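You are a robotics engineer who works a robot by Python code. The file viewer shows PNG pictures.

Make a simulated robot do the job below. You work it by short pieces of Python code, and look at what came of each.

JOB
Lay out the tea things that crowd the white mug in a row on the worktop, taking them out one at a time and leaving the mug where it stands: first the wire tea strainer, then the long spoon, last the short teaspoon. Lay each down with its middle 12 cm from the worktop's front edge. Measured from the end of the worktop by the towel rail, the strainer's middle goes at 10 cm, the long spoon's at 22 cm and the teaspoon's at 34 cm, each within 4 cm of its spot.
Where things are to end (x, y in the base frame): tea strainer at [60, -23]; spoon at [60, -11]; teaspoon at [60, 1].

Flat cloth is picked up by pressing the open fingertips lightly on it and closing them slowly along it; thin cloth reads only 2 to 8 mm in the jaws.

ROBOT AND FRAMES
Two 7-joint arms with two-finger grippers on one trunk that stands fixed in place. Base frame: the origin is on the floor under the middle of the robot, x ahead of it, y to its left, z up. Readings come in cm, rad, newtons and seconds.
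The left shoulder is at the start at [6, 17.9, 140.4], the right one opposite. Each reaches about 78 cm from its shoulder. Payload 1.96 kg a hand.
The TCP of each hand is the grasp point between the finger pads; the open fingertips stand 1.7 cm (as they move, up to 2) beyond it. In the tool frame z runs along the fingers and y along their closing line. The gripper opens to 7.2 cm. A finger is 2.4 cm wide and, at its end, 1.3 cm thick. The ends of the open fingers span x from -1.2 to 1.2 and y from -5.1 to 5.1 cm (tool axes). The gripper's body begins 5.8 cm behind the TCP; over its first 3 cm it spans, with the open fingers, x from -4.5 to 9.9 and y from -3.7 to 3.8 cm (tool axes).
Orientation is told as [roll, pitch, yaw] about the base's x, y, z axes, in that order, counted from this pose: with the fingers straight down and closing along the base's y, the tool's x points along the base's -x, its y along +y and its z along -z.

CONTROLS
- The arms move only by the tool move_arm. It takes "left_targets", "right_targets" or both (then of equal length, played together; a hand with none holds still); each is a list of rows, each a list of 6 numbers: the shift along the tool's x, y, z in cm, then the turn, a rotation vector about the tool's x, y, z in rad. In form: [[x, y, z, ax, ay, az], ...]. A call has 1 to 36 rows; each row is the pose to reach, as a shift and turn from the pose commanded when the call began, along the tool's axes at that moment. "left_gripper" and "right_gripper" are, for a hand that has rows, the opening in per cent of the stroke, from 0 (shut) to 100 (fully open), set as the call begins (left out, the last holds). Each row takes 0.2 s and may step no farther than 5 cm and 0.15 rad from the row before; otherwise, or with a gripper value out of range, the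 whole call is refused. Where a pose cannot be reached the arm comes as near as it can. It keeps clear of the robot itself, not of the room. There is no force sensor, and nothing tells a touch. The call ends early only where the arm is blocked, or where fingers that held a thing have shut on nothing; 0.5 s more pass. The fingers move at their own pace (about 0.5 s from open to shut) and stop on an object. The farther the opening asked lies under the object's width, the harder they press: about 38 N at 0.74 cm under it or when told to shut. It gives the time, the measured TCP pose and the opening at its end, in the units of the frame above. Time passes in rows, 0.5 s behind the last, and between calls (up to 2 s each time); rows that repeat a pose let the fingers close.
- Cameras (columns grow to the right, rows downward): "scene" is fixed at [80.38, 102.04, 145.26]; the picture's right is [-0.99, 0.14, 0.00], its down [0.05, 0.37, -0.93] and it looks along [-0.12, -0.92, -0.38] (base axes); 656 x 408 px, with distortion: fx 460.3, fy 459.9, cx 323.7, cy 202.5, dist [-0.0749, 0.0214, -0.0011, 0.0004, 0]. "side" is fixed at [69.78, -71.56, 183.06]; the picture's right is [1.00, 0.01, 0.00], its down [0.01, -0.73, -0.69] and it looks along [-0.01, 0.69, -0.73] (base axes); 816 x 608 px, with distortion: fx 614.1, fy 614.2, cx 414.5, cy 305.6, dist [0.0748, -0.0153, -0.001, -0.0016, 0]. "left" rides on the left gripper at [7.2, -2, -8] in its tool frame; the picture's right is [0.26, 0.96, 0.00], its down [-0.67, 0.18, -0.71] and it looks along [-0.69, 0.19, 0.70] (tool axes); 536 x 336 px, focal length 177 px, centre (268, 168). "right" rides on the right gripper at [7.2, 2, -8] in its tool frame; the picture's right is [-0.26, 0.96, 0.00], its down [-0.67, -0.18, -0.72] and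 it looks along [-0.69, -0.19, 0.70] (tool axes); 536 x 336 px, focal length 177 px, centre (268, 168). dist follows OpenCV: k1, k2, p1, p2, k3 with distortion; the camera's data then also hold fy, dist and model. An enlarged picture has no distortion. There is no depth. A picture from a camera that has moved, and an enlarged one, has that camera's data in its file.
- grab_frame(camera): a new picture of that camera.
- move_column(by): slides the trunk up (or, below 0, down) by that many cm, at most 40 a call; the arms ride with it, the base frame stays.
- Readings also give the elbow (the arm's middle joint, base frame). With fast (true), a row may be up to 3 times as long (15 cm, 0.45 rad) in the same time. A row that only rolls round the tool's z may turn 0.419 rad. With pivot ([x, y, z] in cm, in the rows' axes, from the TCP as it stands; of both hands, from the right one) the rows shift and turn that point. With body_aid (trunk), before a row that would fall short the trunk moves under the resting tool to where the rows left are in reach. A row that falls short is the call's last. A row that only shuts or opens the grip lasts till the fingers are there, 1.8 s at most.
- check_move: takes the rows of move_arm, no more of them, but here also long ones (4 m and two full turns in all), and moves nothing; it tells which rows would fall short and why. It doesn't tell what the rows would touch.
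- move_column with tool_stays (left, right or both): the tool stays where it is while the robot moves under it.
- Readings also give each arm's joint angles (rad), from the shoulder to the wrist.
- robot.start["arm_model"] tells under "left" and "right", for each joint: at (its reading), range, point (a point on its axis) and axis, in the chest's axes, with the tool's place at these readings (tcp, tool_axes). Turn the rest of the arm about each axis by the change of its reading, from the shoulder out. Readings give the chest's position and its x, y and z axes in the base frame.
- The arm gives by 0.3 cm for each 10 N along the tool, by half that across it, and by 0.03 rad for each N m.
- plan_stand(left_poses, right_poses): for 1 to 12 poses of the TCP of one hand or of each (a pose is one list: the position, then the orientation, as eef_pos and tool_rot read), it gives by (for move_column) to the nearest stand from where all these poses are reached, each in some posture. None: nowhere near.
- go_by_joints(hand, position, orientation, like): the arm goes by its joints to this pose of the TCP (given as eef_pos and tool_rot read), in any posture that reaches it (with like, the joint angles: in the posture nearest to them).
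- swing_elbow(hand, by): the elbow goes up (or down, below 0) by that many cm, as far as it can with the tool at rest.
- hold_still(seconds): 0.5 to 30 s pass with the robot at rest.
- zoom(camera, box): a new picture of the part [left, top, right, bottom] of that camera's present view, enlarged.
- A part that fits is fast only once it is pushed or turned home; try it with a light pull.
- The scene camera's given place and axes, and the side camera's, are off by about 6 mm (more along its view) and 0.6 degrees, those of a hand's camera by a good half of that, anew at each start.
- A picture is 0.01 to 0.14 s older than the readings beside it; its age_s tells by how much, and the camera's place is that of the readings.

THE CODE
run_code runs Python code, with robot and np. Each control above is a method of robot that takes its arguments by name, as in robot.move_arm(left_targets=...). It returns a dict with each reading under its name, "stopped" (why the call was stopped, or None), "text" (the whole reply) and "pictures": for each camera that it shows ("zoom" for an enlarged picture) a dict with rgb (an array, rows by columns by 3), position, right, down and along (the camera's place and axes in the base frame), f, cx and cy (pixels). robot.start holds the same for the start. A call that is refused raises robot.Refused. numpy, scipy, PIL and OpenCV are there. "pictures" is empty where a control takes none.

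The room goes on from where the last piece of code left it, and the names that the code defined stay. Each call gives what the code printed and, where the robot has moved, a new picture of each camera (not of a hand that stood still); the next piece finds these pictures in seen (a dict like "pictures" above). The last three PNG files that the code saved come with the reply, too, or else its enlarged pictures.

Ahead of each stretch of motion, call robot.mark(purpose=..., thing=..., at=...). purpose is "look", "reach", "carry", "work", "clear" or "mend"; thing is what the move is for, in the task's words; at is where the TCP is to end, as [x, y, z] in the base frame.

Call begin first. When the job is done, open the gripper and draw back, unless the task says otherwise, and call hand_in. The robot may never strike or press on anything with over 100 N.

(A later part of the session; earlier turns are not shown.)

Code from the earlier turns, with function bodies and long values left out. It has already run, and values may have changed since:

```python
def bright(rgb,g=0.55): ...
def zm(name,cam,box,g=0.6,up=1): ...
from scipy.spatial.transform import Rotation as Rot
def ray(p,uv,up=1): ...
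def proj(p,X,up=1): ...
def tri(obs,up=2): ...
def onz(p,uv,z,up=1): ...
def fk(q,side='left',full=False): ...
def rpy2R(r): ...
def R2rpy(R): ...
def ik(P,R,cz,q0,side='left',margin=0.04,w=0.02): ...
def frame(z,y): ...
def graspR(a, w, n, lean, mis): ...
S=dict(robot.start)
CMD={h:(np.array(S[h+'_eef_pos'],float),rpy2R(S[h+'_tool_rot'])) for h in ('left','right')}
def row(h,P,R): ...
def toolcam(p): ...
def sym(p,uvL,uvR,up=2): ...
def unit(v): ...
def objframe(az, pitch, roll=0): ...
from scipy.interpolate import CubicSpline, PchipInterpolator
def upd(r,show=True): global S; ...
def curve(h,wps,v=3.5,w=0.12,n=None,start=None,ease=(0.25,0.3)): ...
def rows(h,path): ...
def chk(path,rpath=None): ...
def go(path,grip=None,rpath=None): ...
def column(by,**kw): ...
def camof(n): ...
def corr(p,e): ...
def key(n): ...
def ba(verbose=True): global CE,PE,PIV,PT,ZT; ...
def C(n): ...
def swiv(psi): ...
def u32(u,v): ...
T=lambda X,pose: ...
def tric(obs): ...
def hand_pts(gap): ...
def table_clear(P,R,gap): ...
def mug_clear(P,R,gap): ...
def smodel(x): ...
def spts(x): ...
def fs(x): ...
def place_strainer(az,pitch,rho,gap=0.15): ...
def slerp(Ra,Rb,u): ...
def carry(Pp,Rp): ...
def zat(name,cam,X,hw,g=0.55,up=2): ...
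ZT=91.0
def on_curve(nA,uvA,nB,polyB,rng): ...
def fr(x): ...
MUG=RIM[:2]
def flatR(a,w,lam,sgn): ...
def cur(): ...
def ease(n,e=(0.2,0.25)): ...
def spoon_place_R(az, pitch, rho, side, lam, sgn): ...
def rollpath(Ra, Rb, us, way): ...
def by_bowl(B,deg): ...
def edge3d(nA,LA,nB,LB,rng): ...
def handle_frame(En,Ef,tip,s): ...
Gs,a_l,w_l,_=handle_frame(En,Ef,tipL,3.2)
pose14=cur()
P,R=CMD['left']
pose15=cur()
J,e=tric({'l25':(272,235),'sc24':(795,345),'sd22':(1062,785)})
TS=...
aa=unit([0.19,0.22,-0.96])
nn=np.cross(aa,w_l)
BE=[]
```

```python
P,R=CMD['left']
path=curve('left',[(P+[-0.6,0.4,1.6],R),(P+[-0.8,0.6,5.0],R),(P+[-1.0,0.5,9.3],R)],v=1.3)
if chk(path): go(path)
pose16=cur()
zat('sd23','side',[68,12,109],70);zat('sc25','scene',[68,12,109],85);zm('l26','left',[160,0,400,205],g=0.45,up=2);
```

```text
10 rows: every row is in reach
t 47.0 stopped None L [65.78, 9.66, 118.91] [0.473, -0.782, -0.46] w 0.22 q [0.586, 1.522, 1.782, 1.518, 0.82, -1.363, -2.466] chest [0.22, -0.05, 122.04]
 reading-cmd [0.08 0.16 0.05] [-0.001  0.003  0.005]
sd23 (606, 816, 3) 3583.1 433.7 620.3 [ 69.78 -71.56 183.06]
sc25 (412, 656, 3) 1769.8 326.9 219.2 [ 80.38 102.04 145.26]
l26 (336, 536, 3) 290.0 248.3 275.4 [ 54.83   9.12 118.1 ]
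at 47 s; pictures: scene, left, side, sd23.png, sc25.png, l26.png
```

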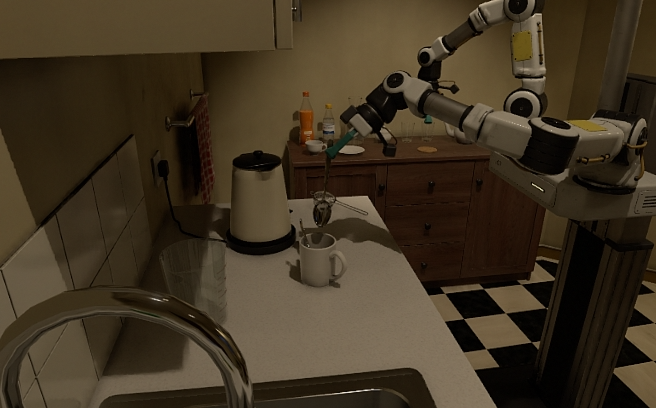

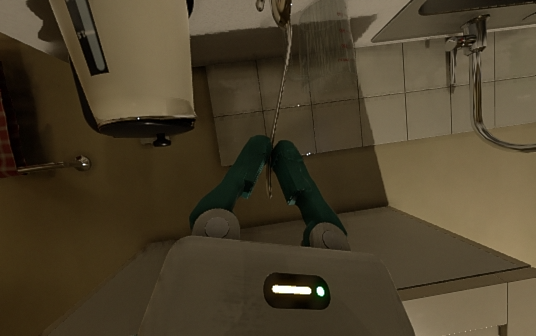

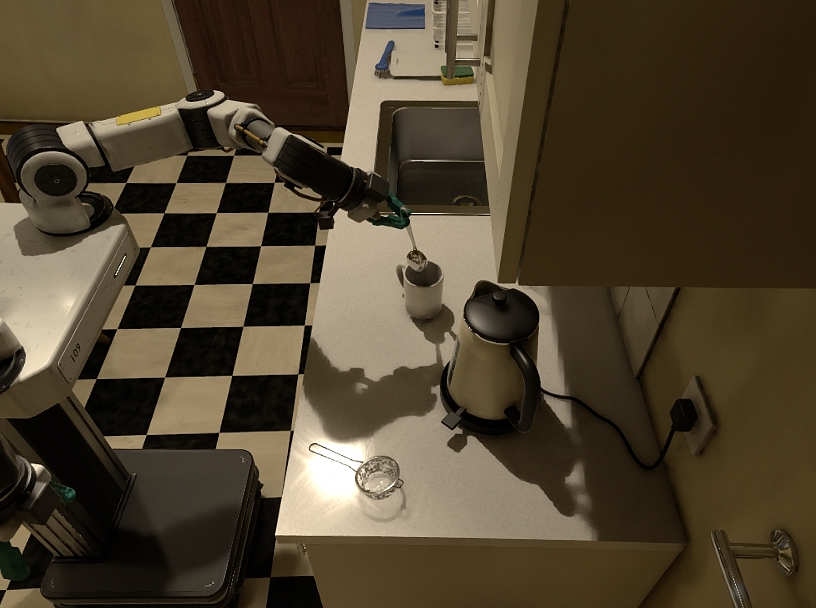

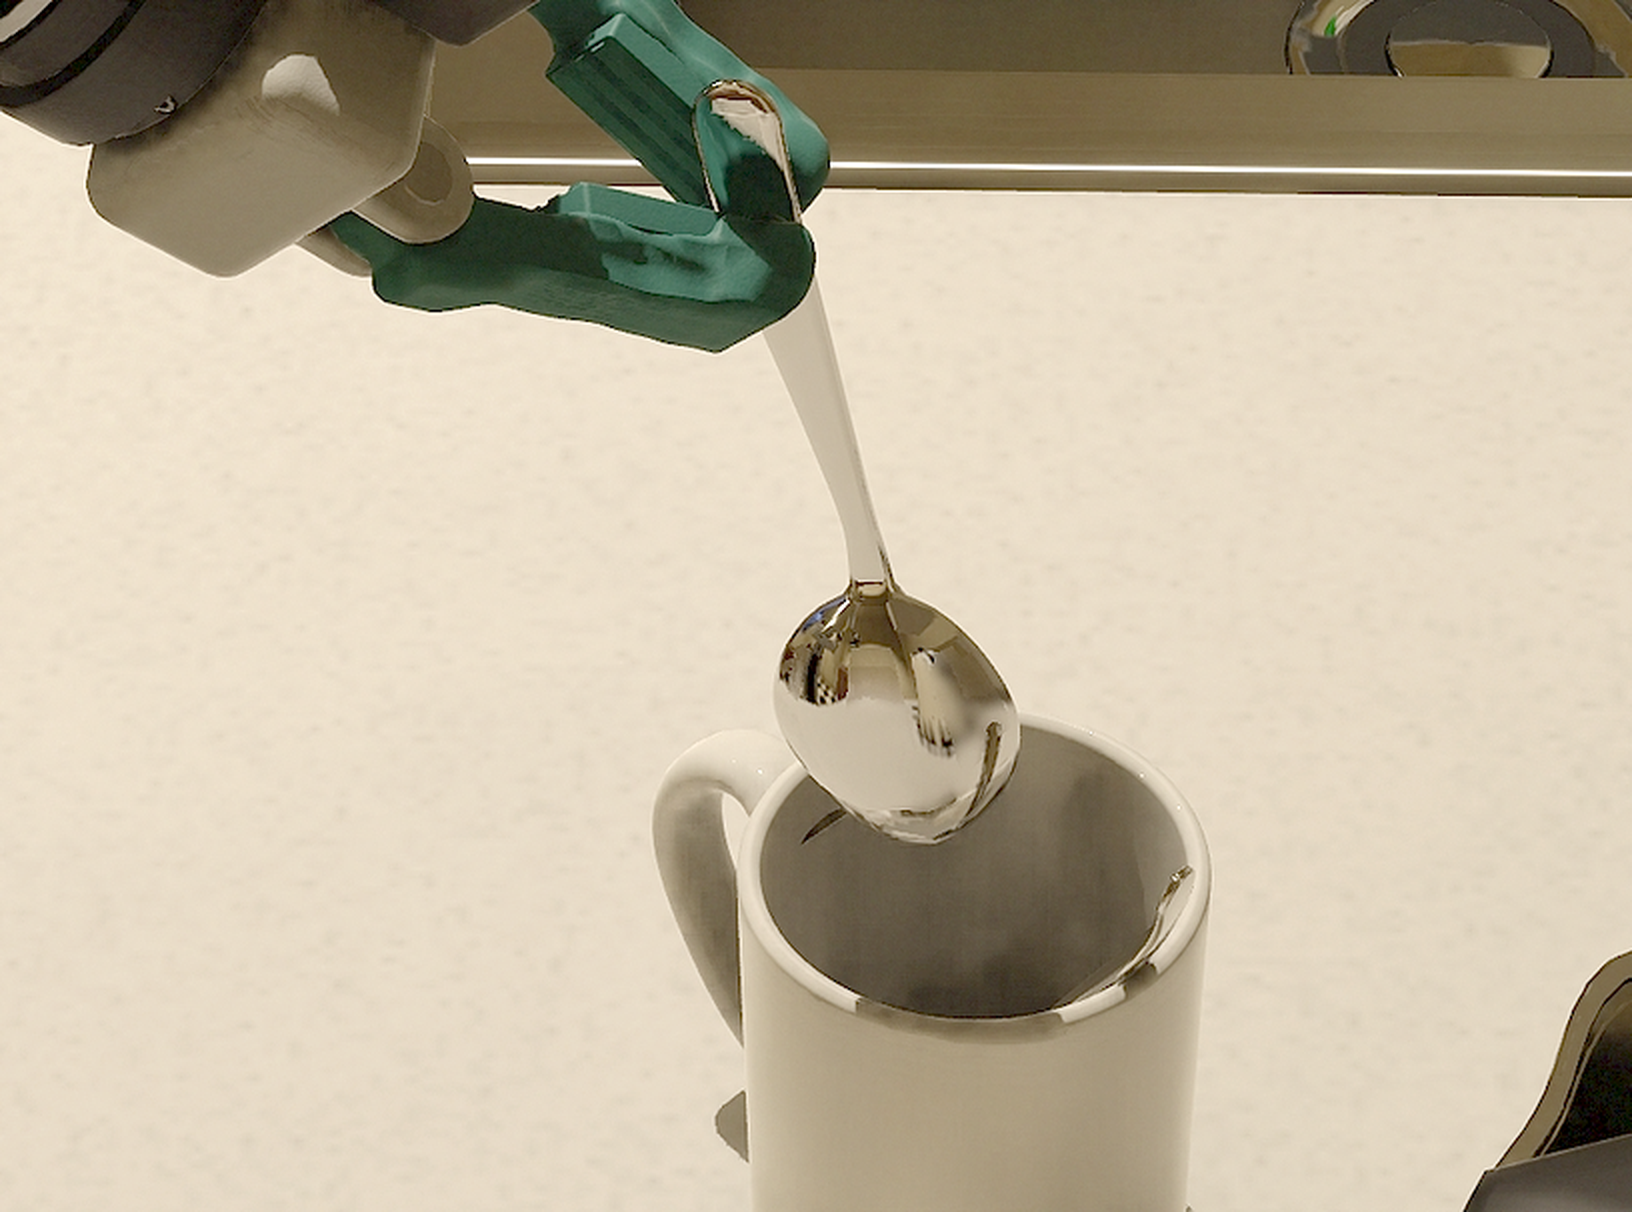

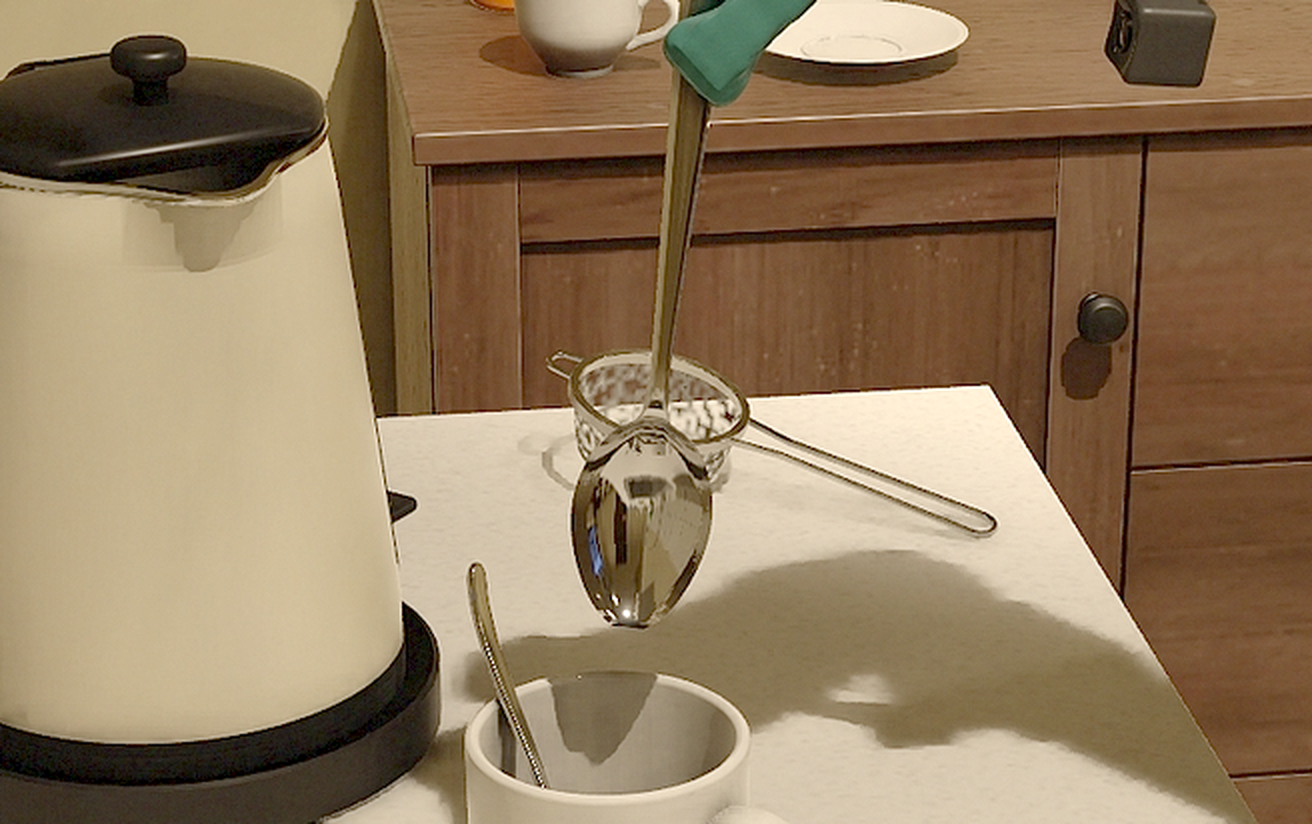

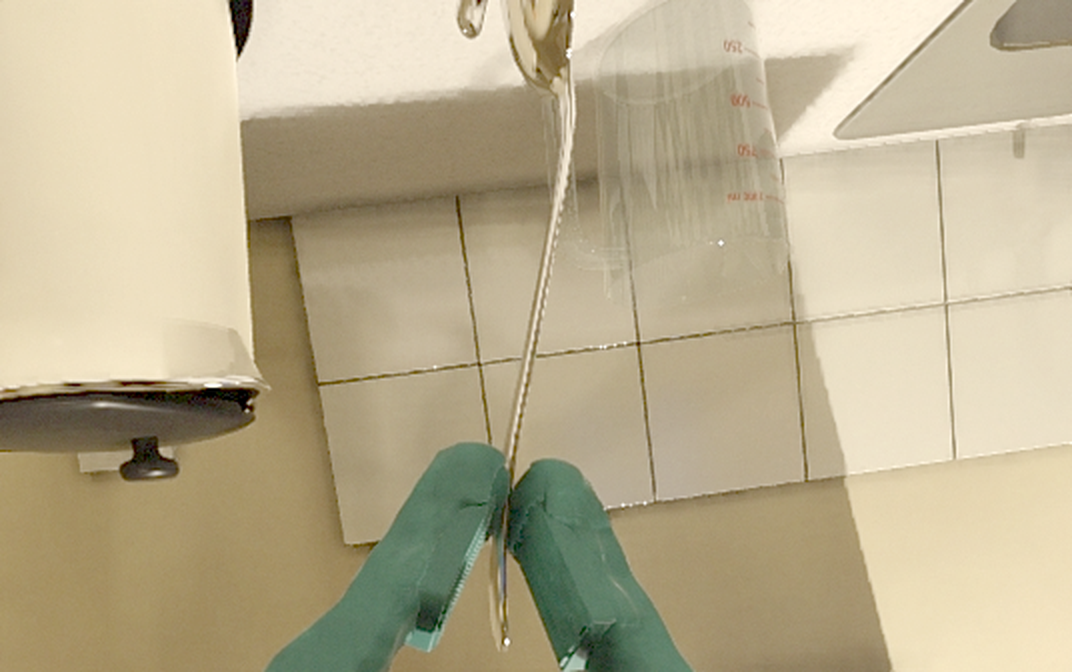

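```python
zat('sc26','scene',[67,10,116],65)
J2,e=tric({'sd23':(872,592),'sc25':(655,413),'l26':(562,92)});print('J',J2,e,T(J2,pose16),'before',T(J,pose15))
B2,e=tric({'sd23':(930,838),'sc25':(630,627)});print('B',B2,e,T(B2,pose16))
H2,e=tric({'sd23':(730,81),'l26':(504,651)});print('H',H2,e,T(H2,pose16))
H1,e=tric({'sd22':(870,220),'sc23':(646,82),'l24':(495,636)});print('H before',e,T(H1,pose15))
H0,e=tric({'sd21':(876,379),'sc22':(642,217),'l23':(490,636)});print('H at grip',e,T(H0,pose14))
for nm,(h,j,po) in {'now':(H2,J2,pose16),'before':(H1,J,pose15)}.items():
    d=po[1].T@unit(j-h);print(nm,np.degrees(np.arctan2(d[2],d[0])).round(1),np.degrees(np.arcsin(d[1])).round(1))
g=pose16[1].T@[0,0,-1];print('gravity',np.degrees(np.arctan2(g[2],g[0])).round(1),np.degrees(np.arcsin(g[1])).round(1),'len',np.linalg.norm(B2-H2))
```

```text
sc26 (412, 656, 3) 2316.4 306.2 397.8 [ 80.38 102.04 145.26]
J [ 68.24090465  12.3817496  108.99851235] [0.1, 0.05, 0.09] [ 6.28 -0.38  8.49] before [6.26 0.13 8.62]
B [ 69.1170621   13.13389856 102.89492976] [0.08, 0.08] [10.26 -1.55 13.12]
H [ 66.32484356   9.35489917 121.12633965] [0.03, 0.03] [-2.    0.49 -1.02]
H before [0.04, 0.06, 0.05] [-2.18  0.3  -1.16]
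H at grip [0.05, 0.03, 0.05] [-2.09  0.46 -1.22]
now 49.0 -3.9
before 49.2 -0.7
gravity 41.9 -18.9 len 18.827151336467907
at 47 s; pictures: sc26.png
```

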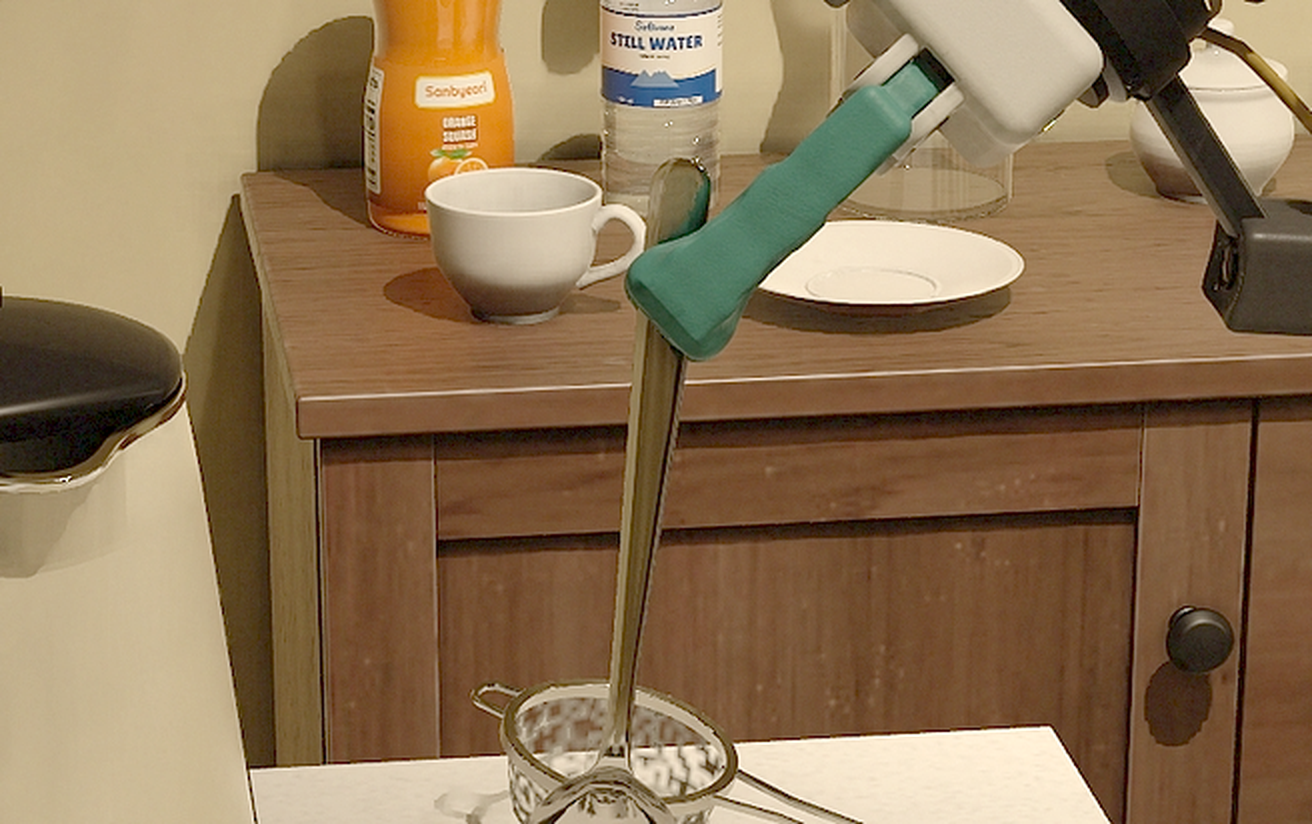

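```python
def spoon_model(H,J,B,hw,depth,up):
    a=unit(B-H);w=unit(np.cross([0,1,0],a));c=(J+B)/2;L=np.linalg.norm(B-J)/2;ab=unit(B-J);pts=[]
    for f in (1,0.8,0.55,0.0):
        pts+=[c+f*(L*np.cos(t)*ab+hw*np.sin(t)*w)-np.array([0,up,0])*depth*(1-f*f) for t in np.linspace(0,2*np.pi,24)]
    hd_=[H+(J-H)*u+s*0.6*w for u in np.linspace(0,1,8) for s in (-1,1)]
    return np.array(pts),np.array(hd_)
Ht,Jt,Bt=T(H2,pose16),T(J2,pose16),T(B2,pose16)
bowl,hnd=spoon_model(Ht,Jt,Bt,1.95,1.0,1)
def place_spoon(target,az,rho,side,Ht,Bt,bowl,smid,shift,fclear=0.5):
    at=unit(Bt-Ht);wt=unit(np.cross([0,1,0],at));wt*=np.sign(wt[2]);Mt=np.c_[at,wt,np.cross(at,wt)]
    best=None
    for pitch in np.linspace(-15,8,93):
        a,w0,n0=objframe(az,pitch);r=np.radians(rho);w=side*w0*np.cos(r)-n0*np.sin(r);R=np.c_[a,w,np.cross(a,w)]@Mt.T
        hp=hand_pts(0.25);zf=min((hp[k]@R.T)[:,2].min() for k in('f-','f+'));zb=(bowl@R.T)[:,2].min()
        err=abs((zf-fclear)-(zb-0.1))
        if best is None or err<best[0]: best=(err,R,zf,pitch,w0)
    _,R,zf,pitch,w0=best
    P=np.array([*target,0.])-R@(Ht+at*smid)+side*w0*shift;P[2]=ZT+fclear-zf-0.08
    return P,R,pitch
Pp,Rp,pitch=place_spoon([60,-11],150,66,-1,Ht,Bt,bowl,10.0,1.0,0.45)
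print(Pp,pitch,'y up',Rp[2,1],Rp[:,2],table_clear(Pp,Rp,0.25),table_clear(Pp,Rp,3))
P,R=CMD['left']
def spoon_carry(P,R,Pp,Rp,way,n,pos_keys,rot_keys):
    us=ease(n,(0.15,0.25));fp=PchipInterpolator([k for k,_ in pos_keys],[v for _,v in pos_keys]);fr=PchipInterpolator(*zip(*rot_keys))
    Rs,ang,tw=rollpath(R,Rp,fr(us),way);print('swing',ang,'twist',tw);return list(zip(fp(us),Rs))
def steps(path):
    L=[CMD['left']]+path
    return round(max(np.linalg.norm(b[0]-a[0]) for a,b in zip(L,L[1:])),2),round(max(Rot.from_matrix(a[1].T@b[1]).magnitude() for a,b in zip(L,L[1:])),3)
path=spoon_carry(P,R,Pp,Rp,1,28,[(0,P),(0.25,[57,4,115]),(0.6,[53.2,-4,103.5]),(0.9,Pp+[0,0.2,2.2]),(1,Pp)],[(0,0),(0.12,0.08),(0.5,0.53),(0.88,0.965),(1,1)])
print(steps(path))
for p,r in path:
    W=p+bowl@r.T;print(W.mean(0).round(1),(W[:,2].min()-ZT).round(1),(np.linalg.norm(W[:,:2]-MUG,axis=1).min()-4).round(1),min(table_clear(p,r,.3).values()),min(mug_clear(p,r,.3).values()))
chk(path)
```

```text
[52.98226871 -7.43114991 93.6564963 ] -1.25 y up 0.40660925200237164 [ 0.4690164  -0.66482255 -0.58140743] {'palm': 2.9, 'box': 2.1, 'flange': 4.5, 'wrist': 6.7, 'cam': 10.5, 'f-': 0.4, 'f+': 1.0} {'palm': 2.9, 'box': 2.1, 'flange': 4.5, 'wrist': 6.7, 'cam': 10.5, 'f-': -0.3, 'f+': 1.5}
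swing 0.8749822107268865 twist 2.91358061439655
(np.float64(1.99), 0.182)
[ 68.1  12.  105.6] 11.8 -1.6 24.9 16.0
[ 67.3  11.7 105.4] 11.7 -1.0 24.7 16.0
[ 66.1  11.4 105.2] 11.4 -0.1 24.5 16.0
[ 64.6  10.9 104.8] 11.1 1.1 24.2 16.2
[ 63.2  10.5 104.3] 10.6 2.5 23.7 16.5
[ 62.1  10.  103.8] 10.2 3.7 23.0 16.7
[ 61.5   9.6 103.3] 9.8 4.4 22.1 16.9
[ 61.4   9.  102.8] 9.5 4.7 21.2 17.0
[ 61.5   8.2 102.2] 9.0 4.9 20.1 17.2
[ 61.9   7.2 101.4] 8.3 5.1 18.8 17.3
[ 62.3   6.  100.6] 7.6 5.4 17.3 17.6
[62.9  4.5 99.7] 6.8 6.2 15.8 18.0
[63.5  2.9 98.8] 6.0 7.3 14.3 18.2
[64.1  1.2 98. ] 5.3 8.8 12.7 17.2
[64.7 -0.7 97.3] 4.8 10.5 11.2 16.2
[65.4 -2.6 97. ] 4.5 12.6 9.8 15.3
[65.9 -4.7 96.7] 4.3 14.9 8.6 14.8
[66.1 -6.9 96.5] 4.1 17.3 7.4 14.6
[66.  -8.9 96.2] 3.8 19.5 6.3 14.8
[ 65.8 -10.8  95.9] 3.5 21.4 5.2 15.0
[ 65.5 -12.2  95.5] 3.0 22.9 4.1 15.3
[ 65.2 -13.2  94.9] 2.4 23.9 3.2 15.5
[ 65.  -13.7  94.3] 1.8 24.5 2.4 15.5
[ 64.9 -14.1  93.8] 1.2 24.8 1.7 15.6
[ 64.8 -14.4  93.3] 0.8 25.1 1.2 15.6
[ 64.7 -14.5  93. ] 0.4 25.2 0.8 15.6
[ 64.7 -14.6  92.8] 0.2 25.3 0.5 15.5
[ 64.7 -14.6  92.6] 0.0 25.3 0.4 15.5
28 rows: every row is in reach
at 47 s; pictures: scene, side
```

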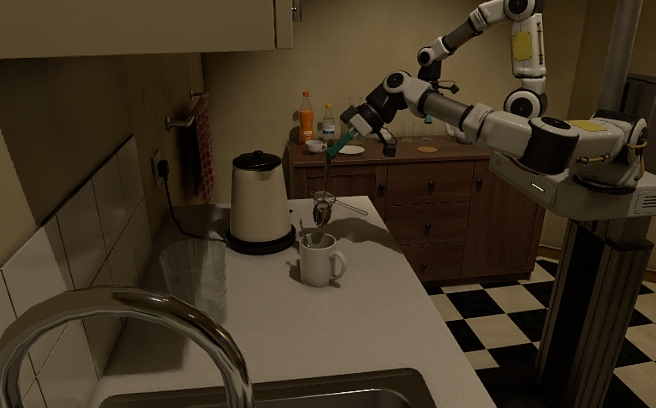

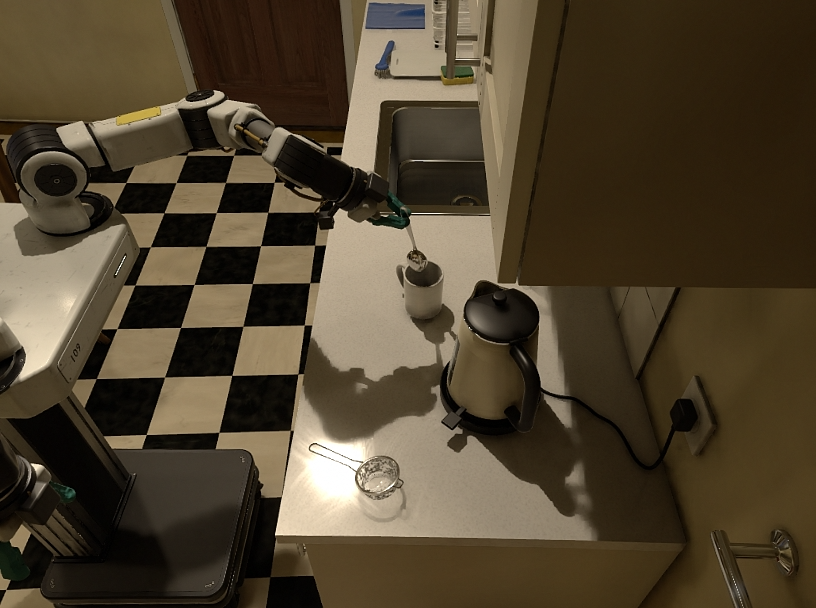

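```python
path=spoon_carry(P,R,Pp,Rp,1,31,[(0,P),(0.25,[56.5,3.5,114]),(0.6,[52.8,-4,103.5]),(0.9,Pp+[0,0.2,2.6]),(1,Pp)],[(0,0),(0.5,0.52),(0.9,0.945),(1,1)])
print(steps(path),[round(float((p+bowl@r.T)[:,2].min()-ZT),1) for p,r in path],[round(float((p+bowl@r.T)[:,0].max()),1) for p,r in path])
robot.mark(purpose="carry",thing="long spoon",at=[float(x) for x in Pp])
low=min(float((p+bowl@r.T)[:,2].min()-ZT) for p,r in path)
if chk(path) and steps(path)[1]<0.15 and low>-0.05:
    go(path)
    pose17=cur();print(S['left_elbow'])
    zat('sd24','side',[59,-11,93],75);zat('sc27','scene',[58,-11,94],55);zat('r6','right',[60,-11,92],60)
```

```text
swing 0.8749822107268865 twist 2.91358061439655
(np.float64(1.95), 0.141) [11.8, 11.6, 11.3, 11.0, 10.6, 10.1, 9.7, 9.3, 8.8, 8.3, 7.7, 7.0, 6.4, 5.7, 5.1, 4.6, 4.2, 4.0, 3.8, 3.6, 3.4, 3.1, 2.8, 2.4, 2.0, 1.5, 1.1, 0.7, 0.4, 0.2, 0.0] [70.2, 69.4, 68.4, 67.1, 65.8, 64.6, 63.9, 63.4, 63.4, 63.4, 63.6, 63.9, 64.4, 64.9, 65.4, 66.1, 66.9, 67.6, 68.2, 68.6, 68.8, 68.8, 68.7, 68.4, 68.1, 67.9, 67.6, 67.5, 67.3, 67.2, 67.2]
31 rows: every row is in reach
t 53.5 stopped None L [52.98, -7.27, 93.58] [0.612, 0.782, 2.968] w 0.22 q [0.068, 1.147, 0.45, 1.698, -0.876, -0.429, -2.644] chest [0.16, -0.12, 122.16]
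 reading-cmd [-0.    0.16 -0.08] [-0.001  0.     0.   ]
[31.75, 17.92, 130.62]
sd24 (606, 816, 3) 3336.0 718.4 -251.2 [ 69.78 -71.56 183.06]
sc27 (412, 656, 3) 2738.4 176.8 119.0 [ 80.38 102.04 145.26]
r6 (336, 536, 3) 790.2 -567.3 255.1 [ 19.91 -39.05 122.62]
at 54 s; pictures: scene, left, side, sd24.png, sc27.png, r6.png
```

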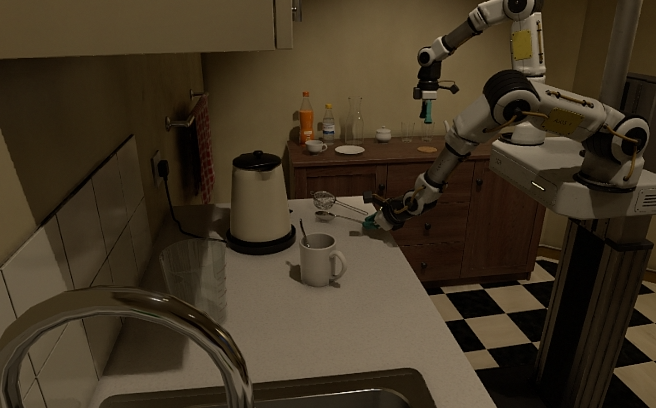

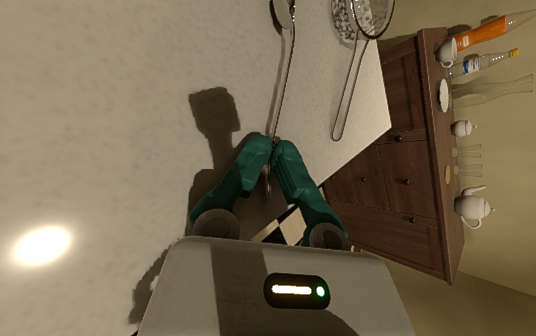

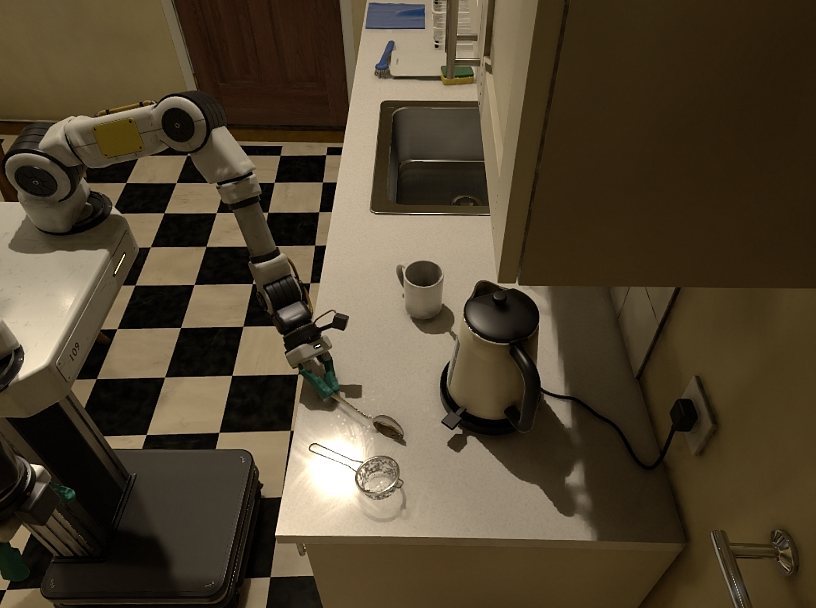

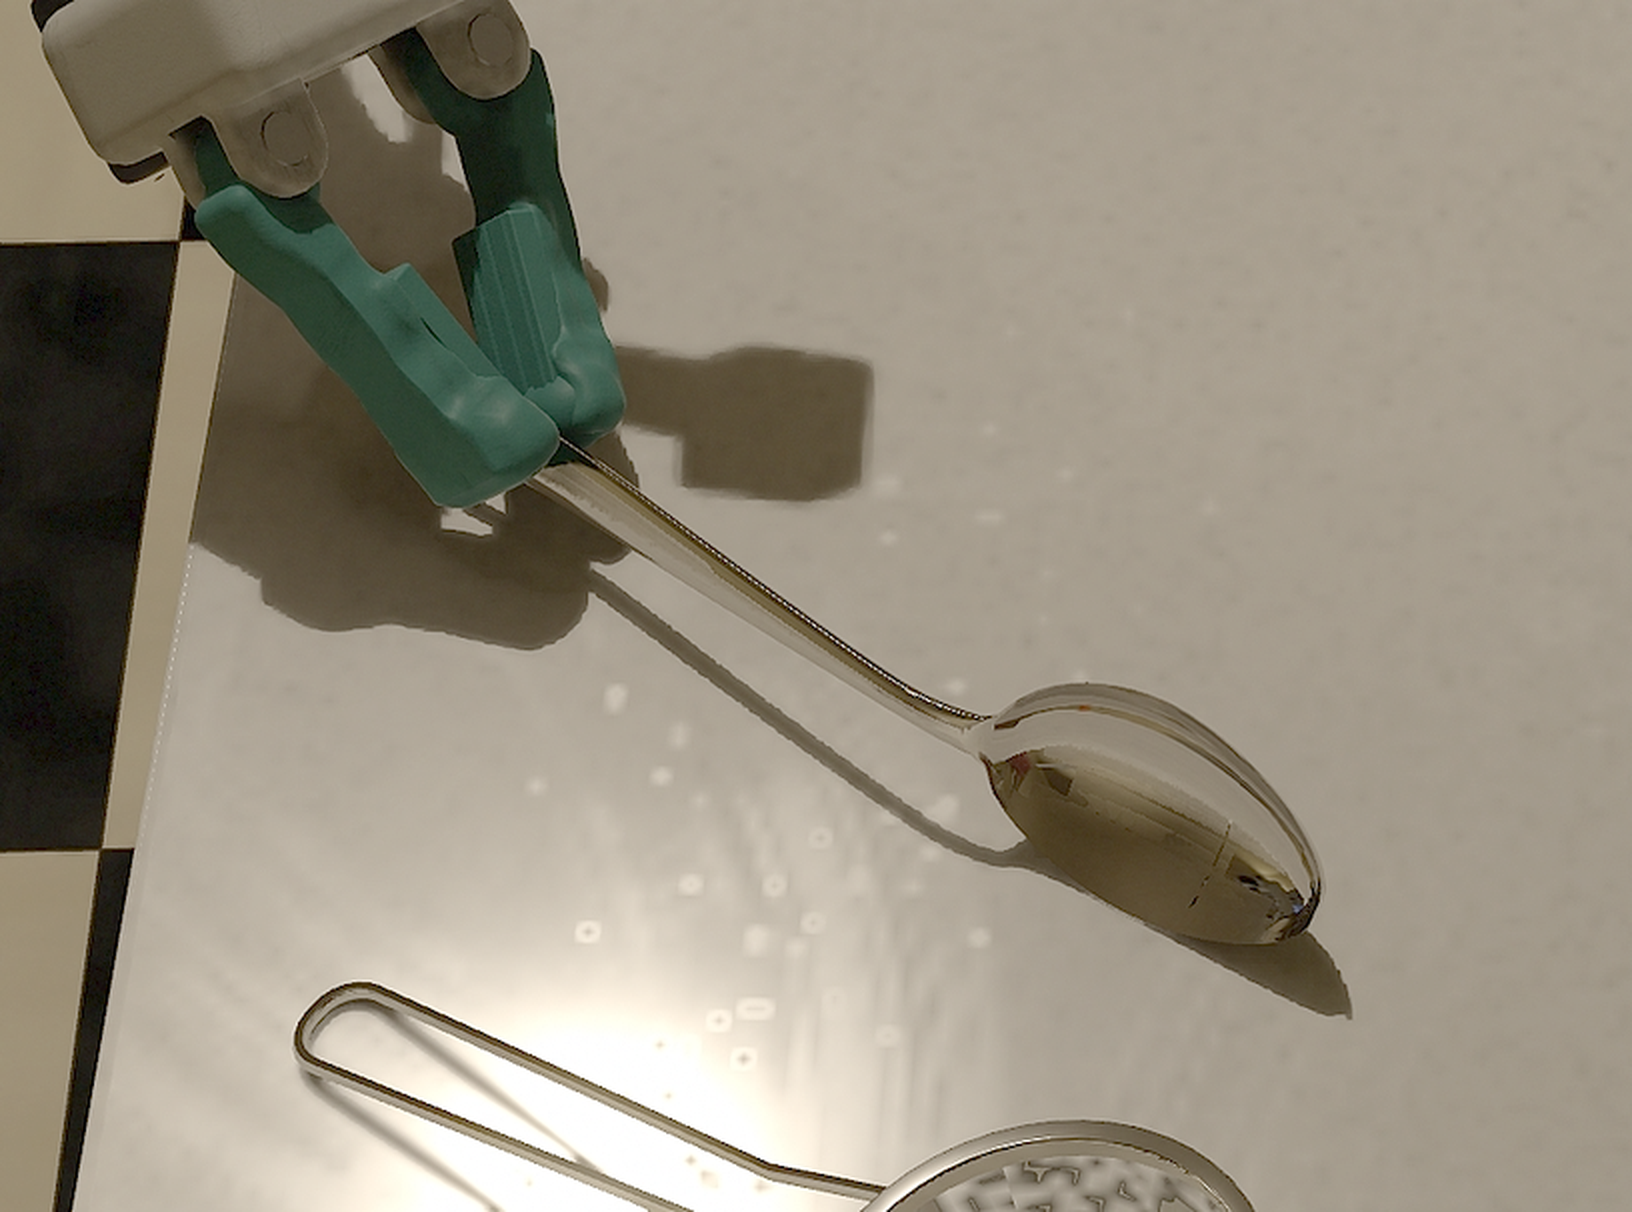

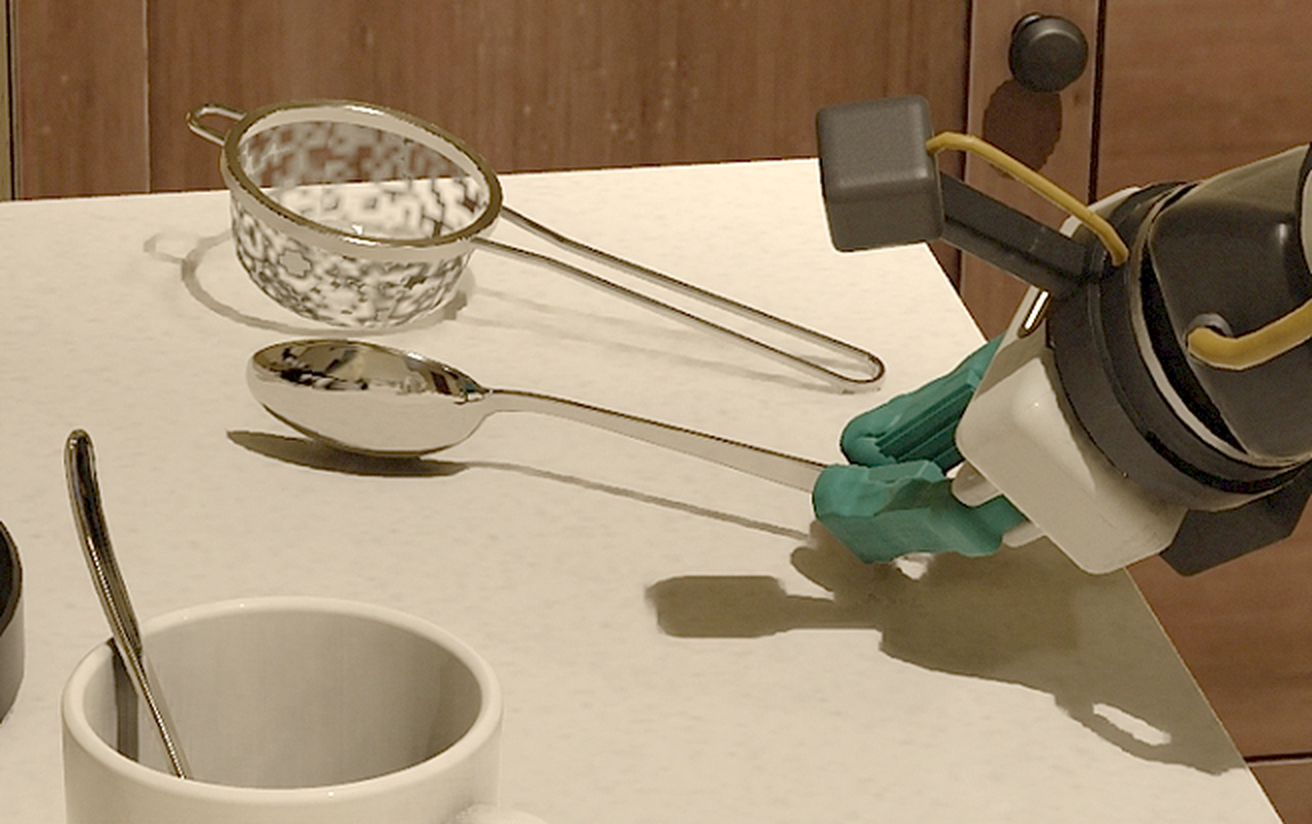

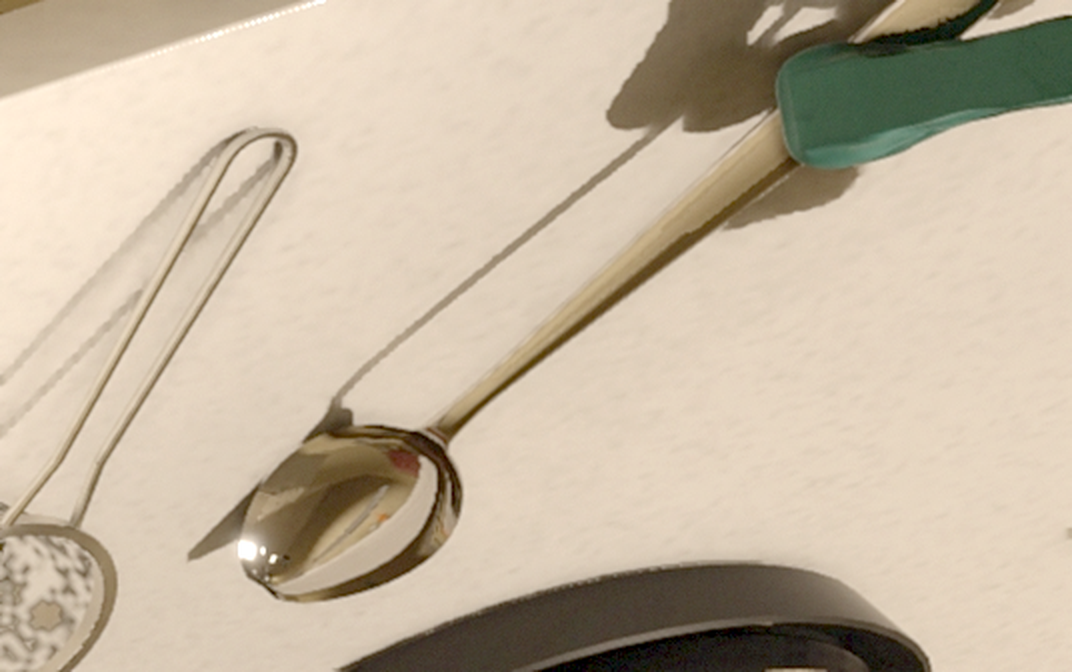

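```python
P,R=CMD['left']
robot.mark(purpose="clear",thing="long spoon",at=[float(x) for x in P+[0,0,5]])
go([(P+[0,0,0.15],R),(P+[0,0,0.45],R)],36)
zat('sd25','side',[59,-11,93],75);zat('sc28','scene',[58,-11,94],55);zm('l27','left',[160,0,400,225],g=0.45,up=2);
```

```text
t 54.4 stopped None L [53.02, -7.39, 94.06] [0.61, 0.781, 2.968] w 2.6 q [0.07, 1.133, 0.454, 1.707, -0.878, -0.422, -2.637] chest [0.17, -0.11, 122.16]
 reading-cmd [ 0.04  0.04 -0.05] [0.    0.001 0.001]
sd25 (606, 816, 3) 3336.0 718.4 -251.2 [ 69.78 -71.56 183.06]
sc28 (412, 656, 3) 2738.4 176.8 119.0 [ 80.38 102.04 145.26]
l27 (336, 536, 3) 264.2 250.1 250.9 [ 55.4   -1.38 102.9 ]
at 55 s; pictures: scene, left, side, sd25.png, sc28.png, l27.png
```

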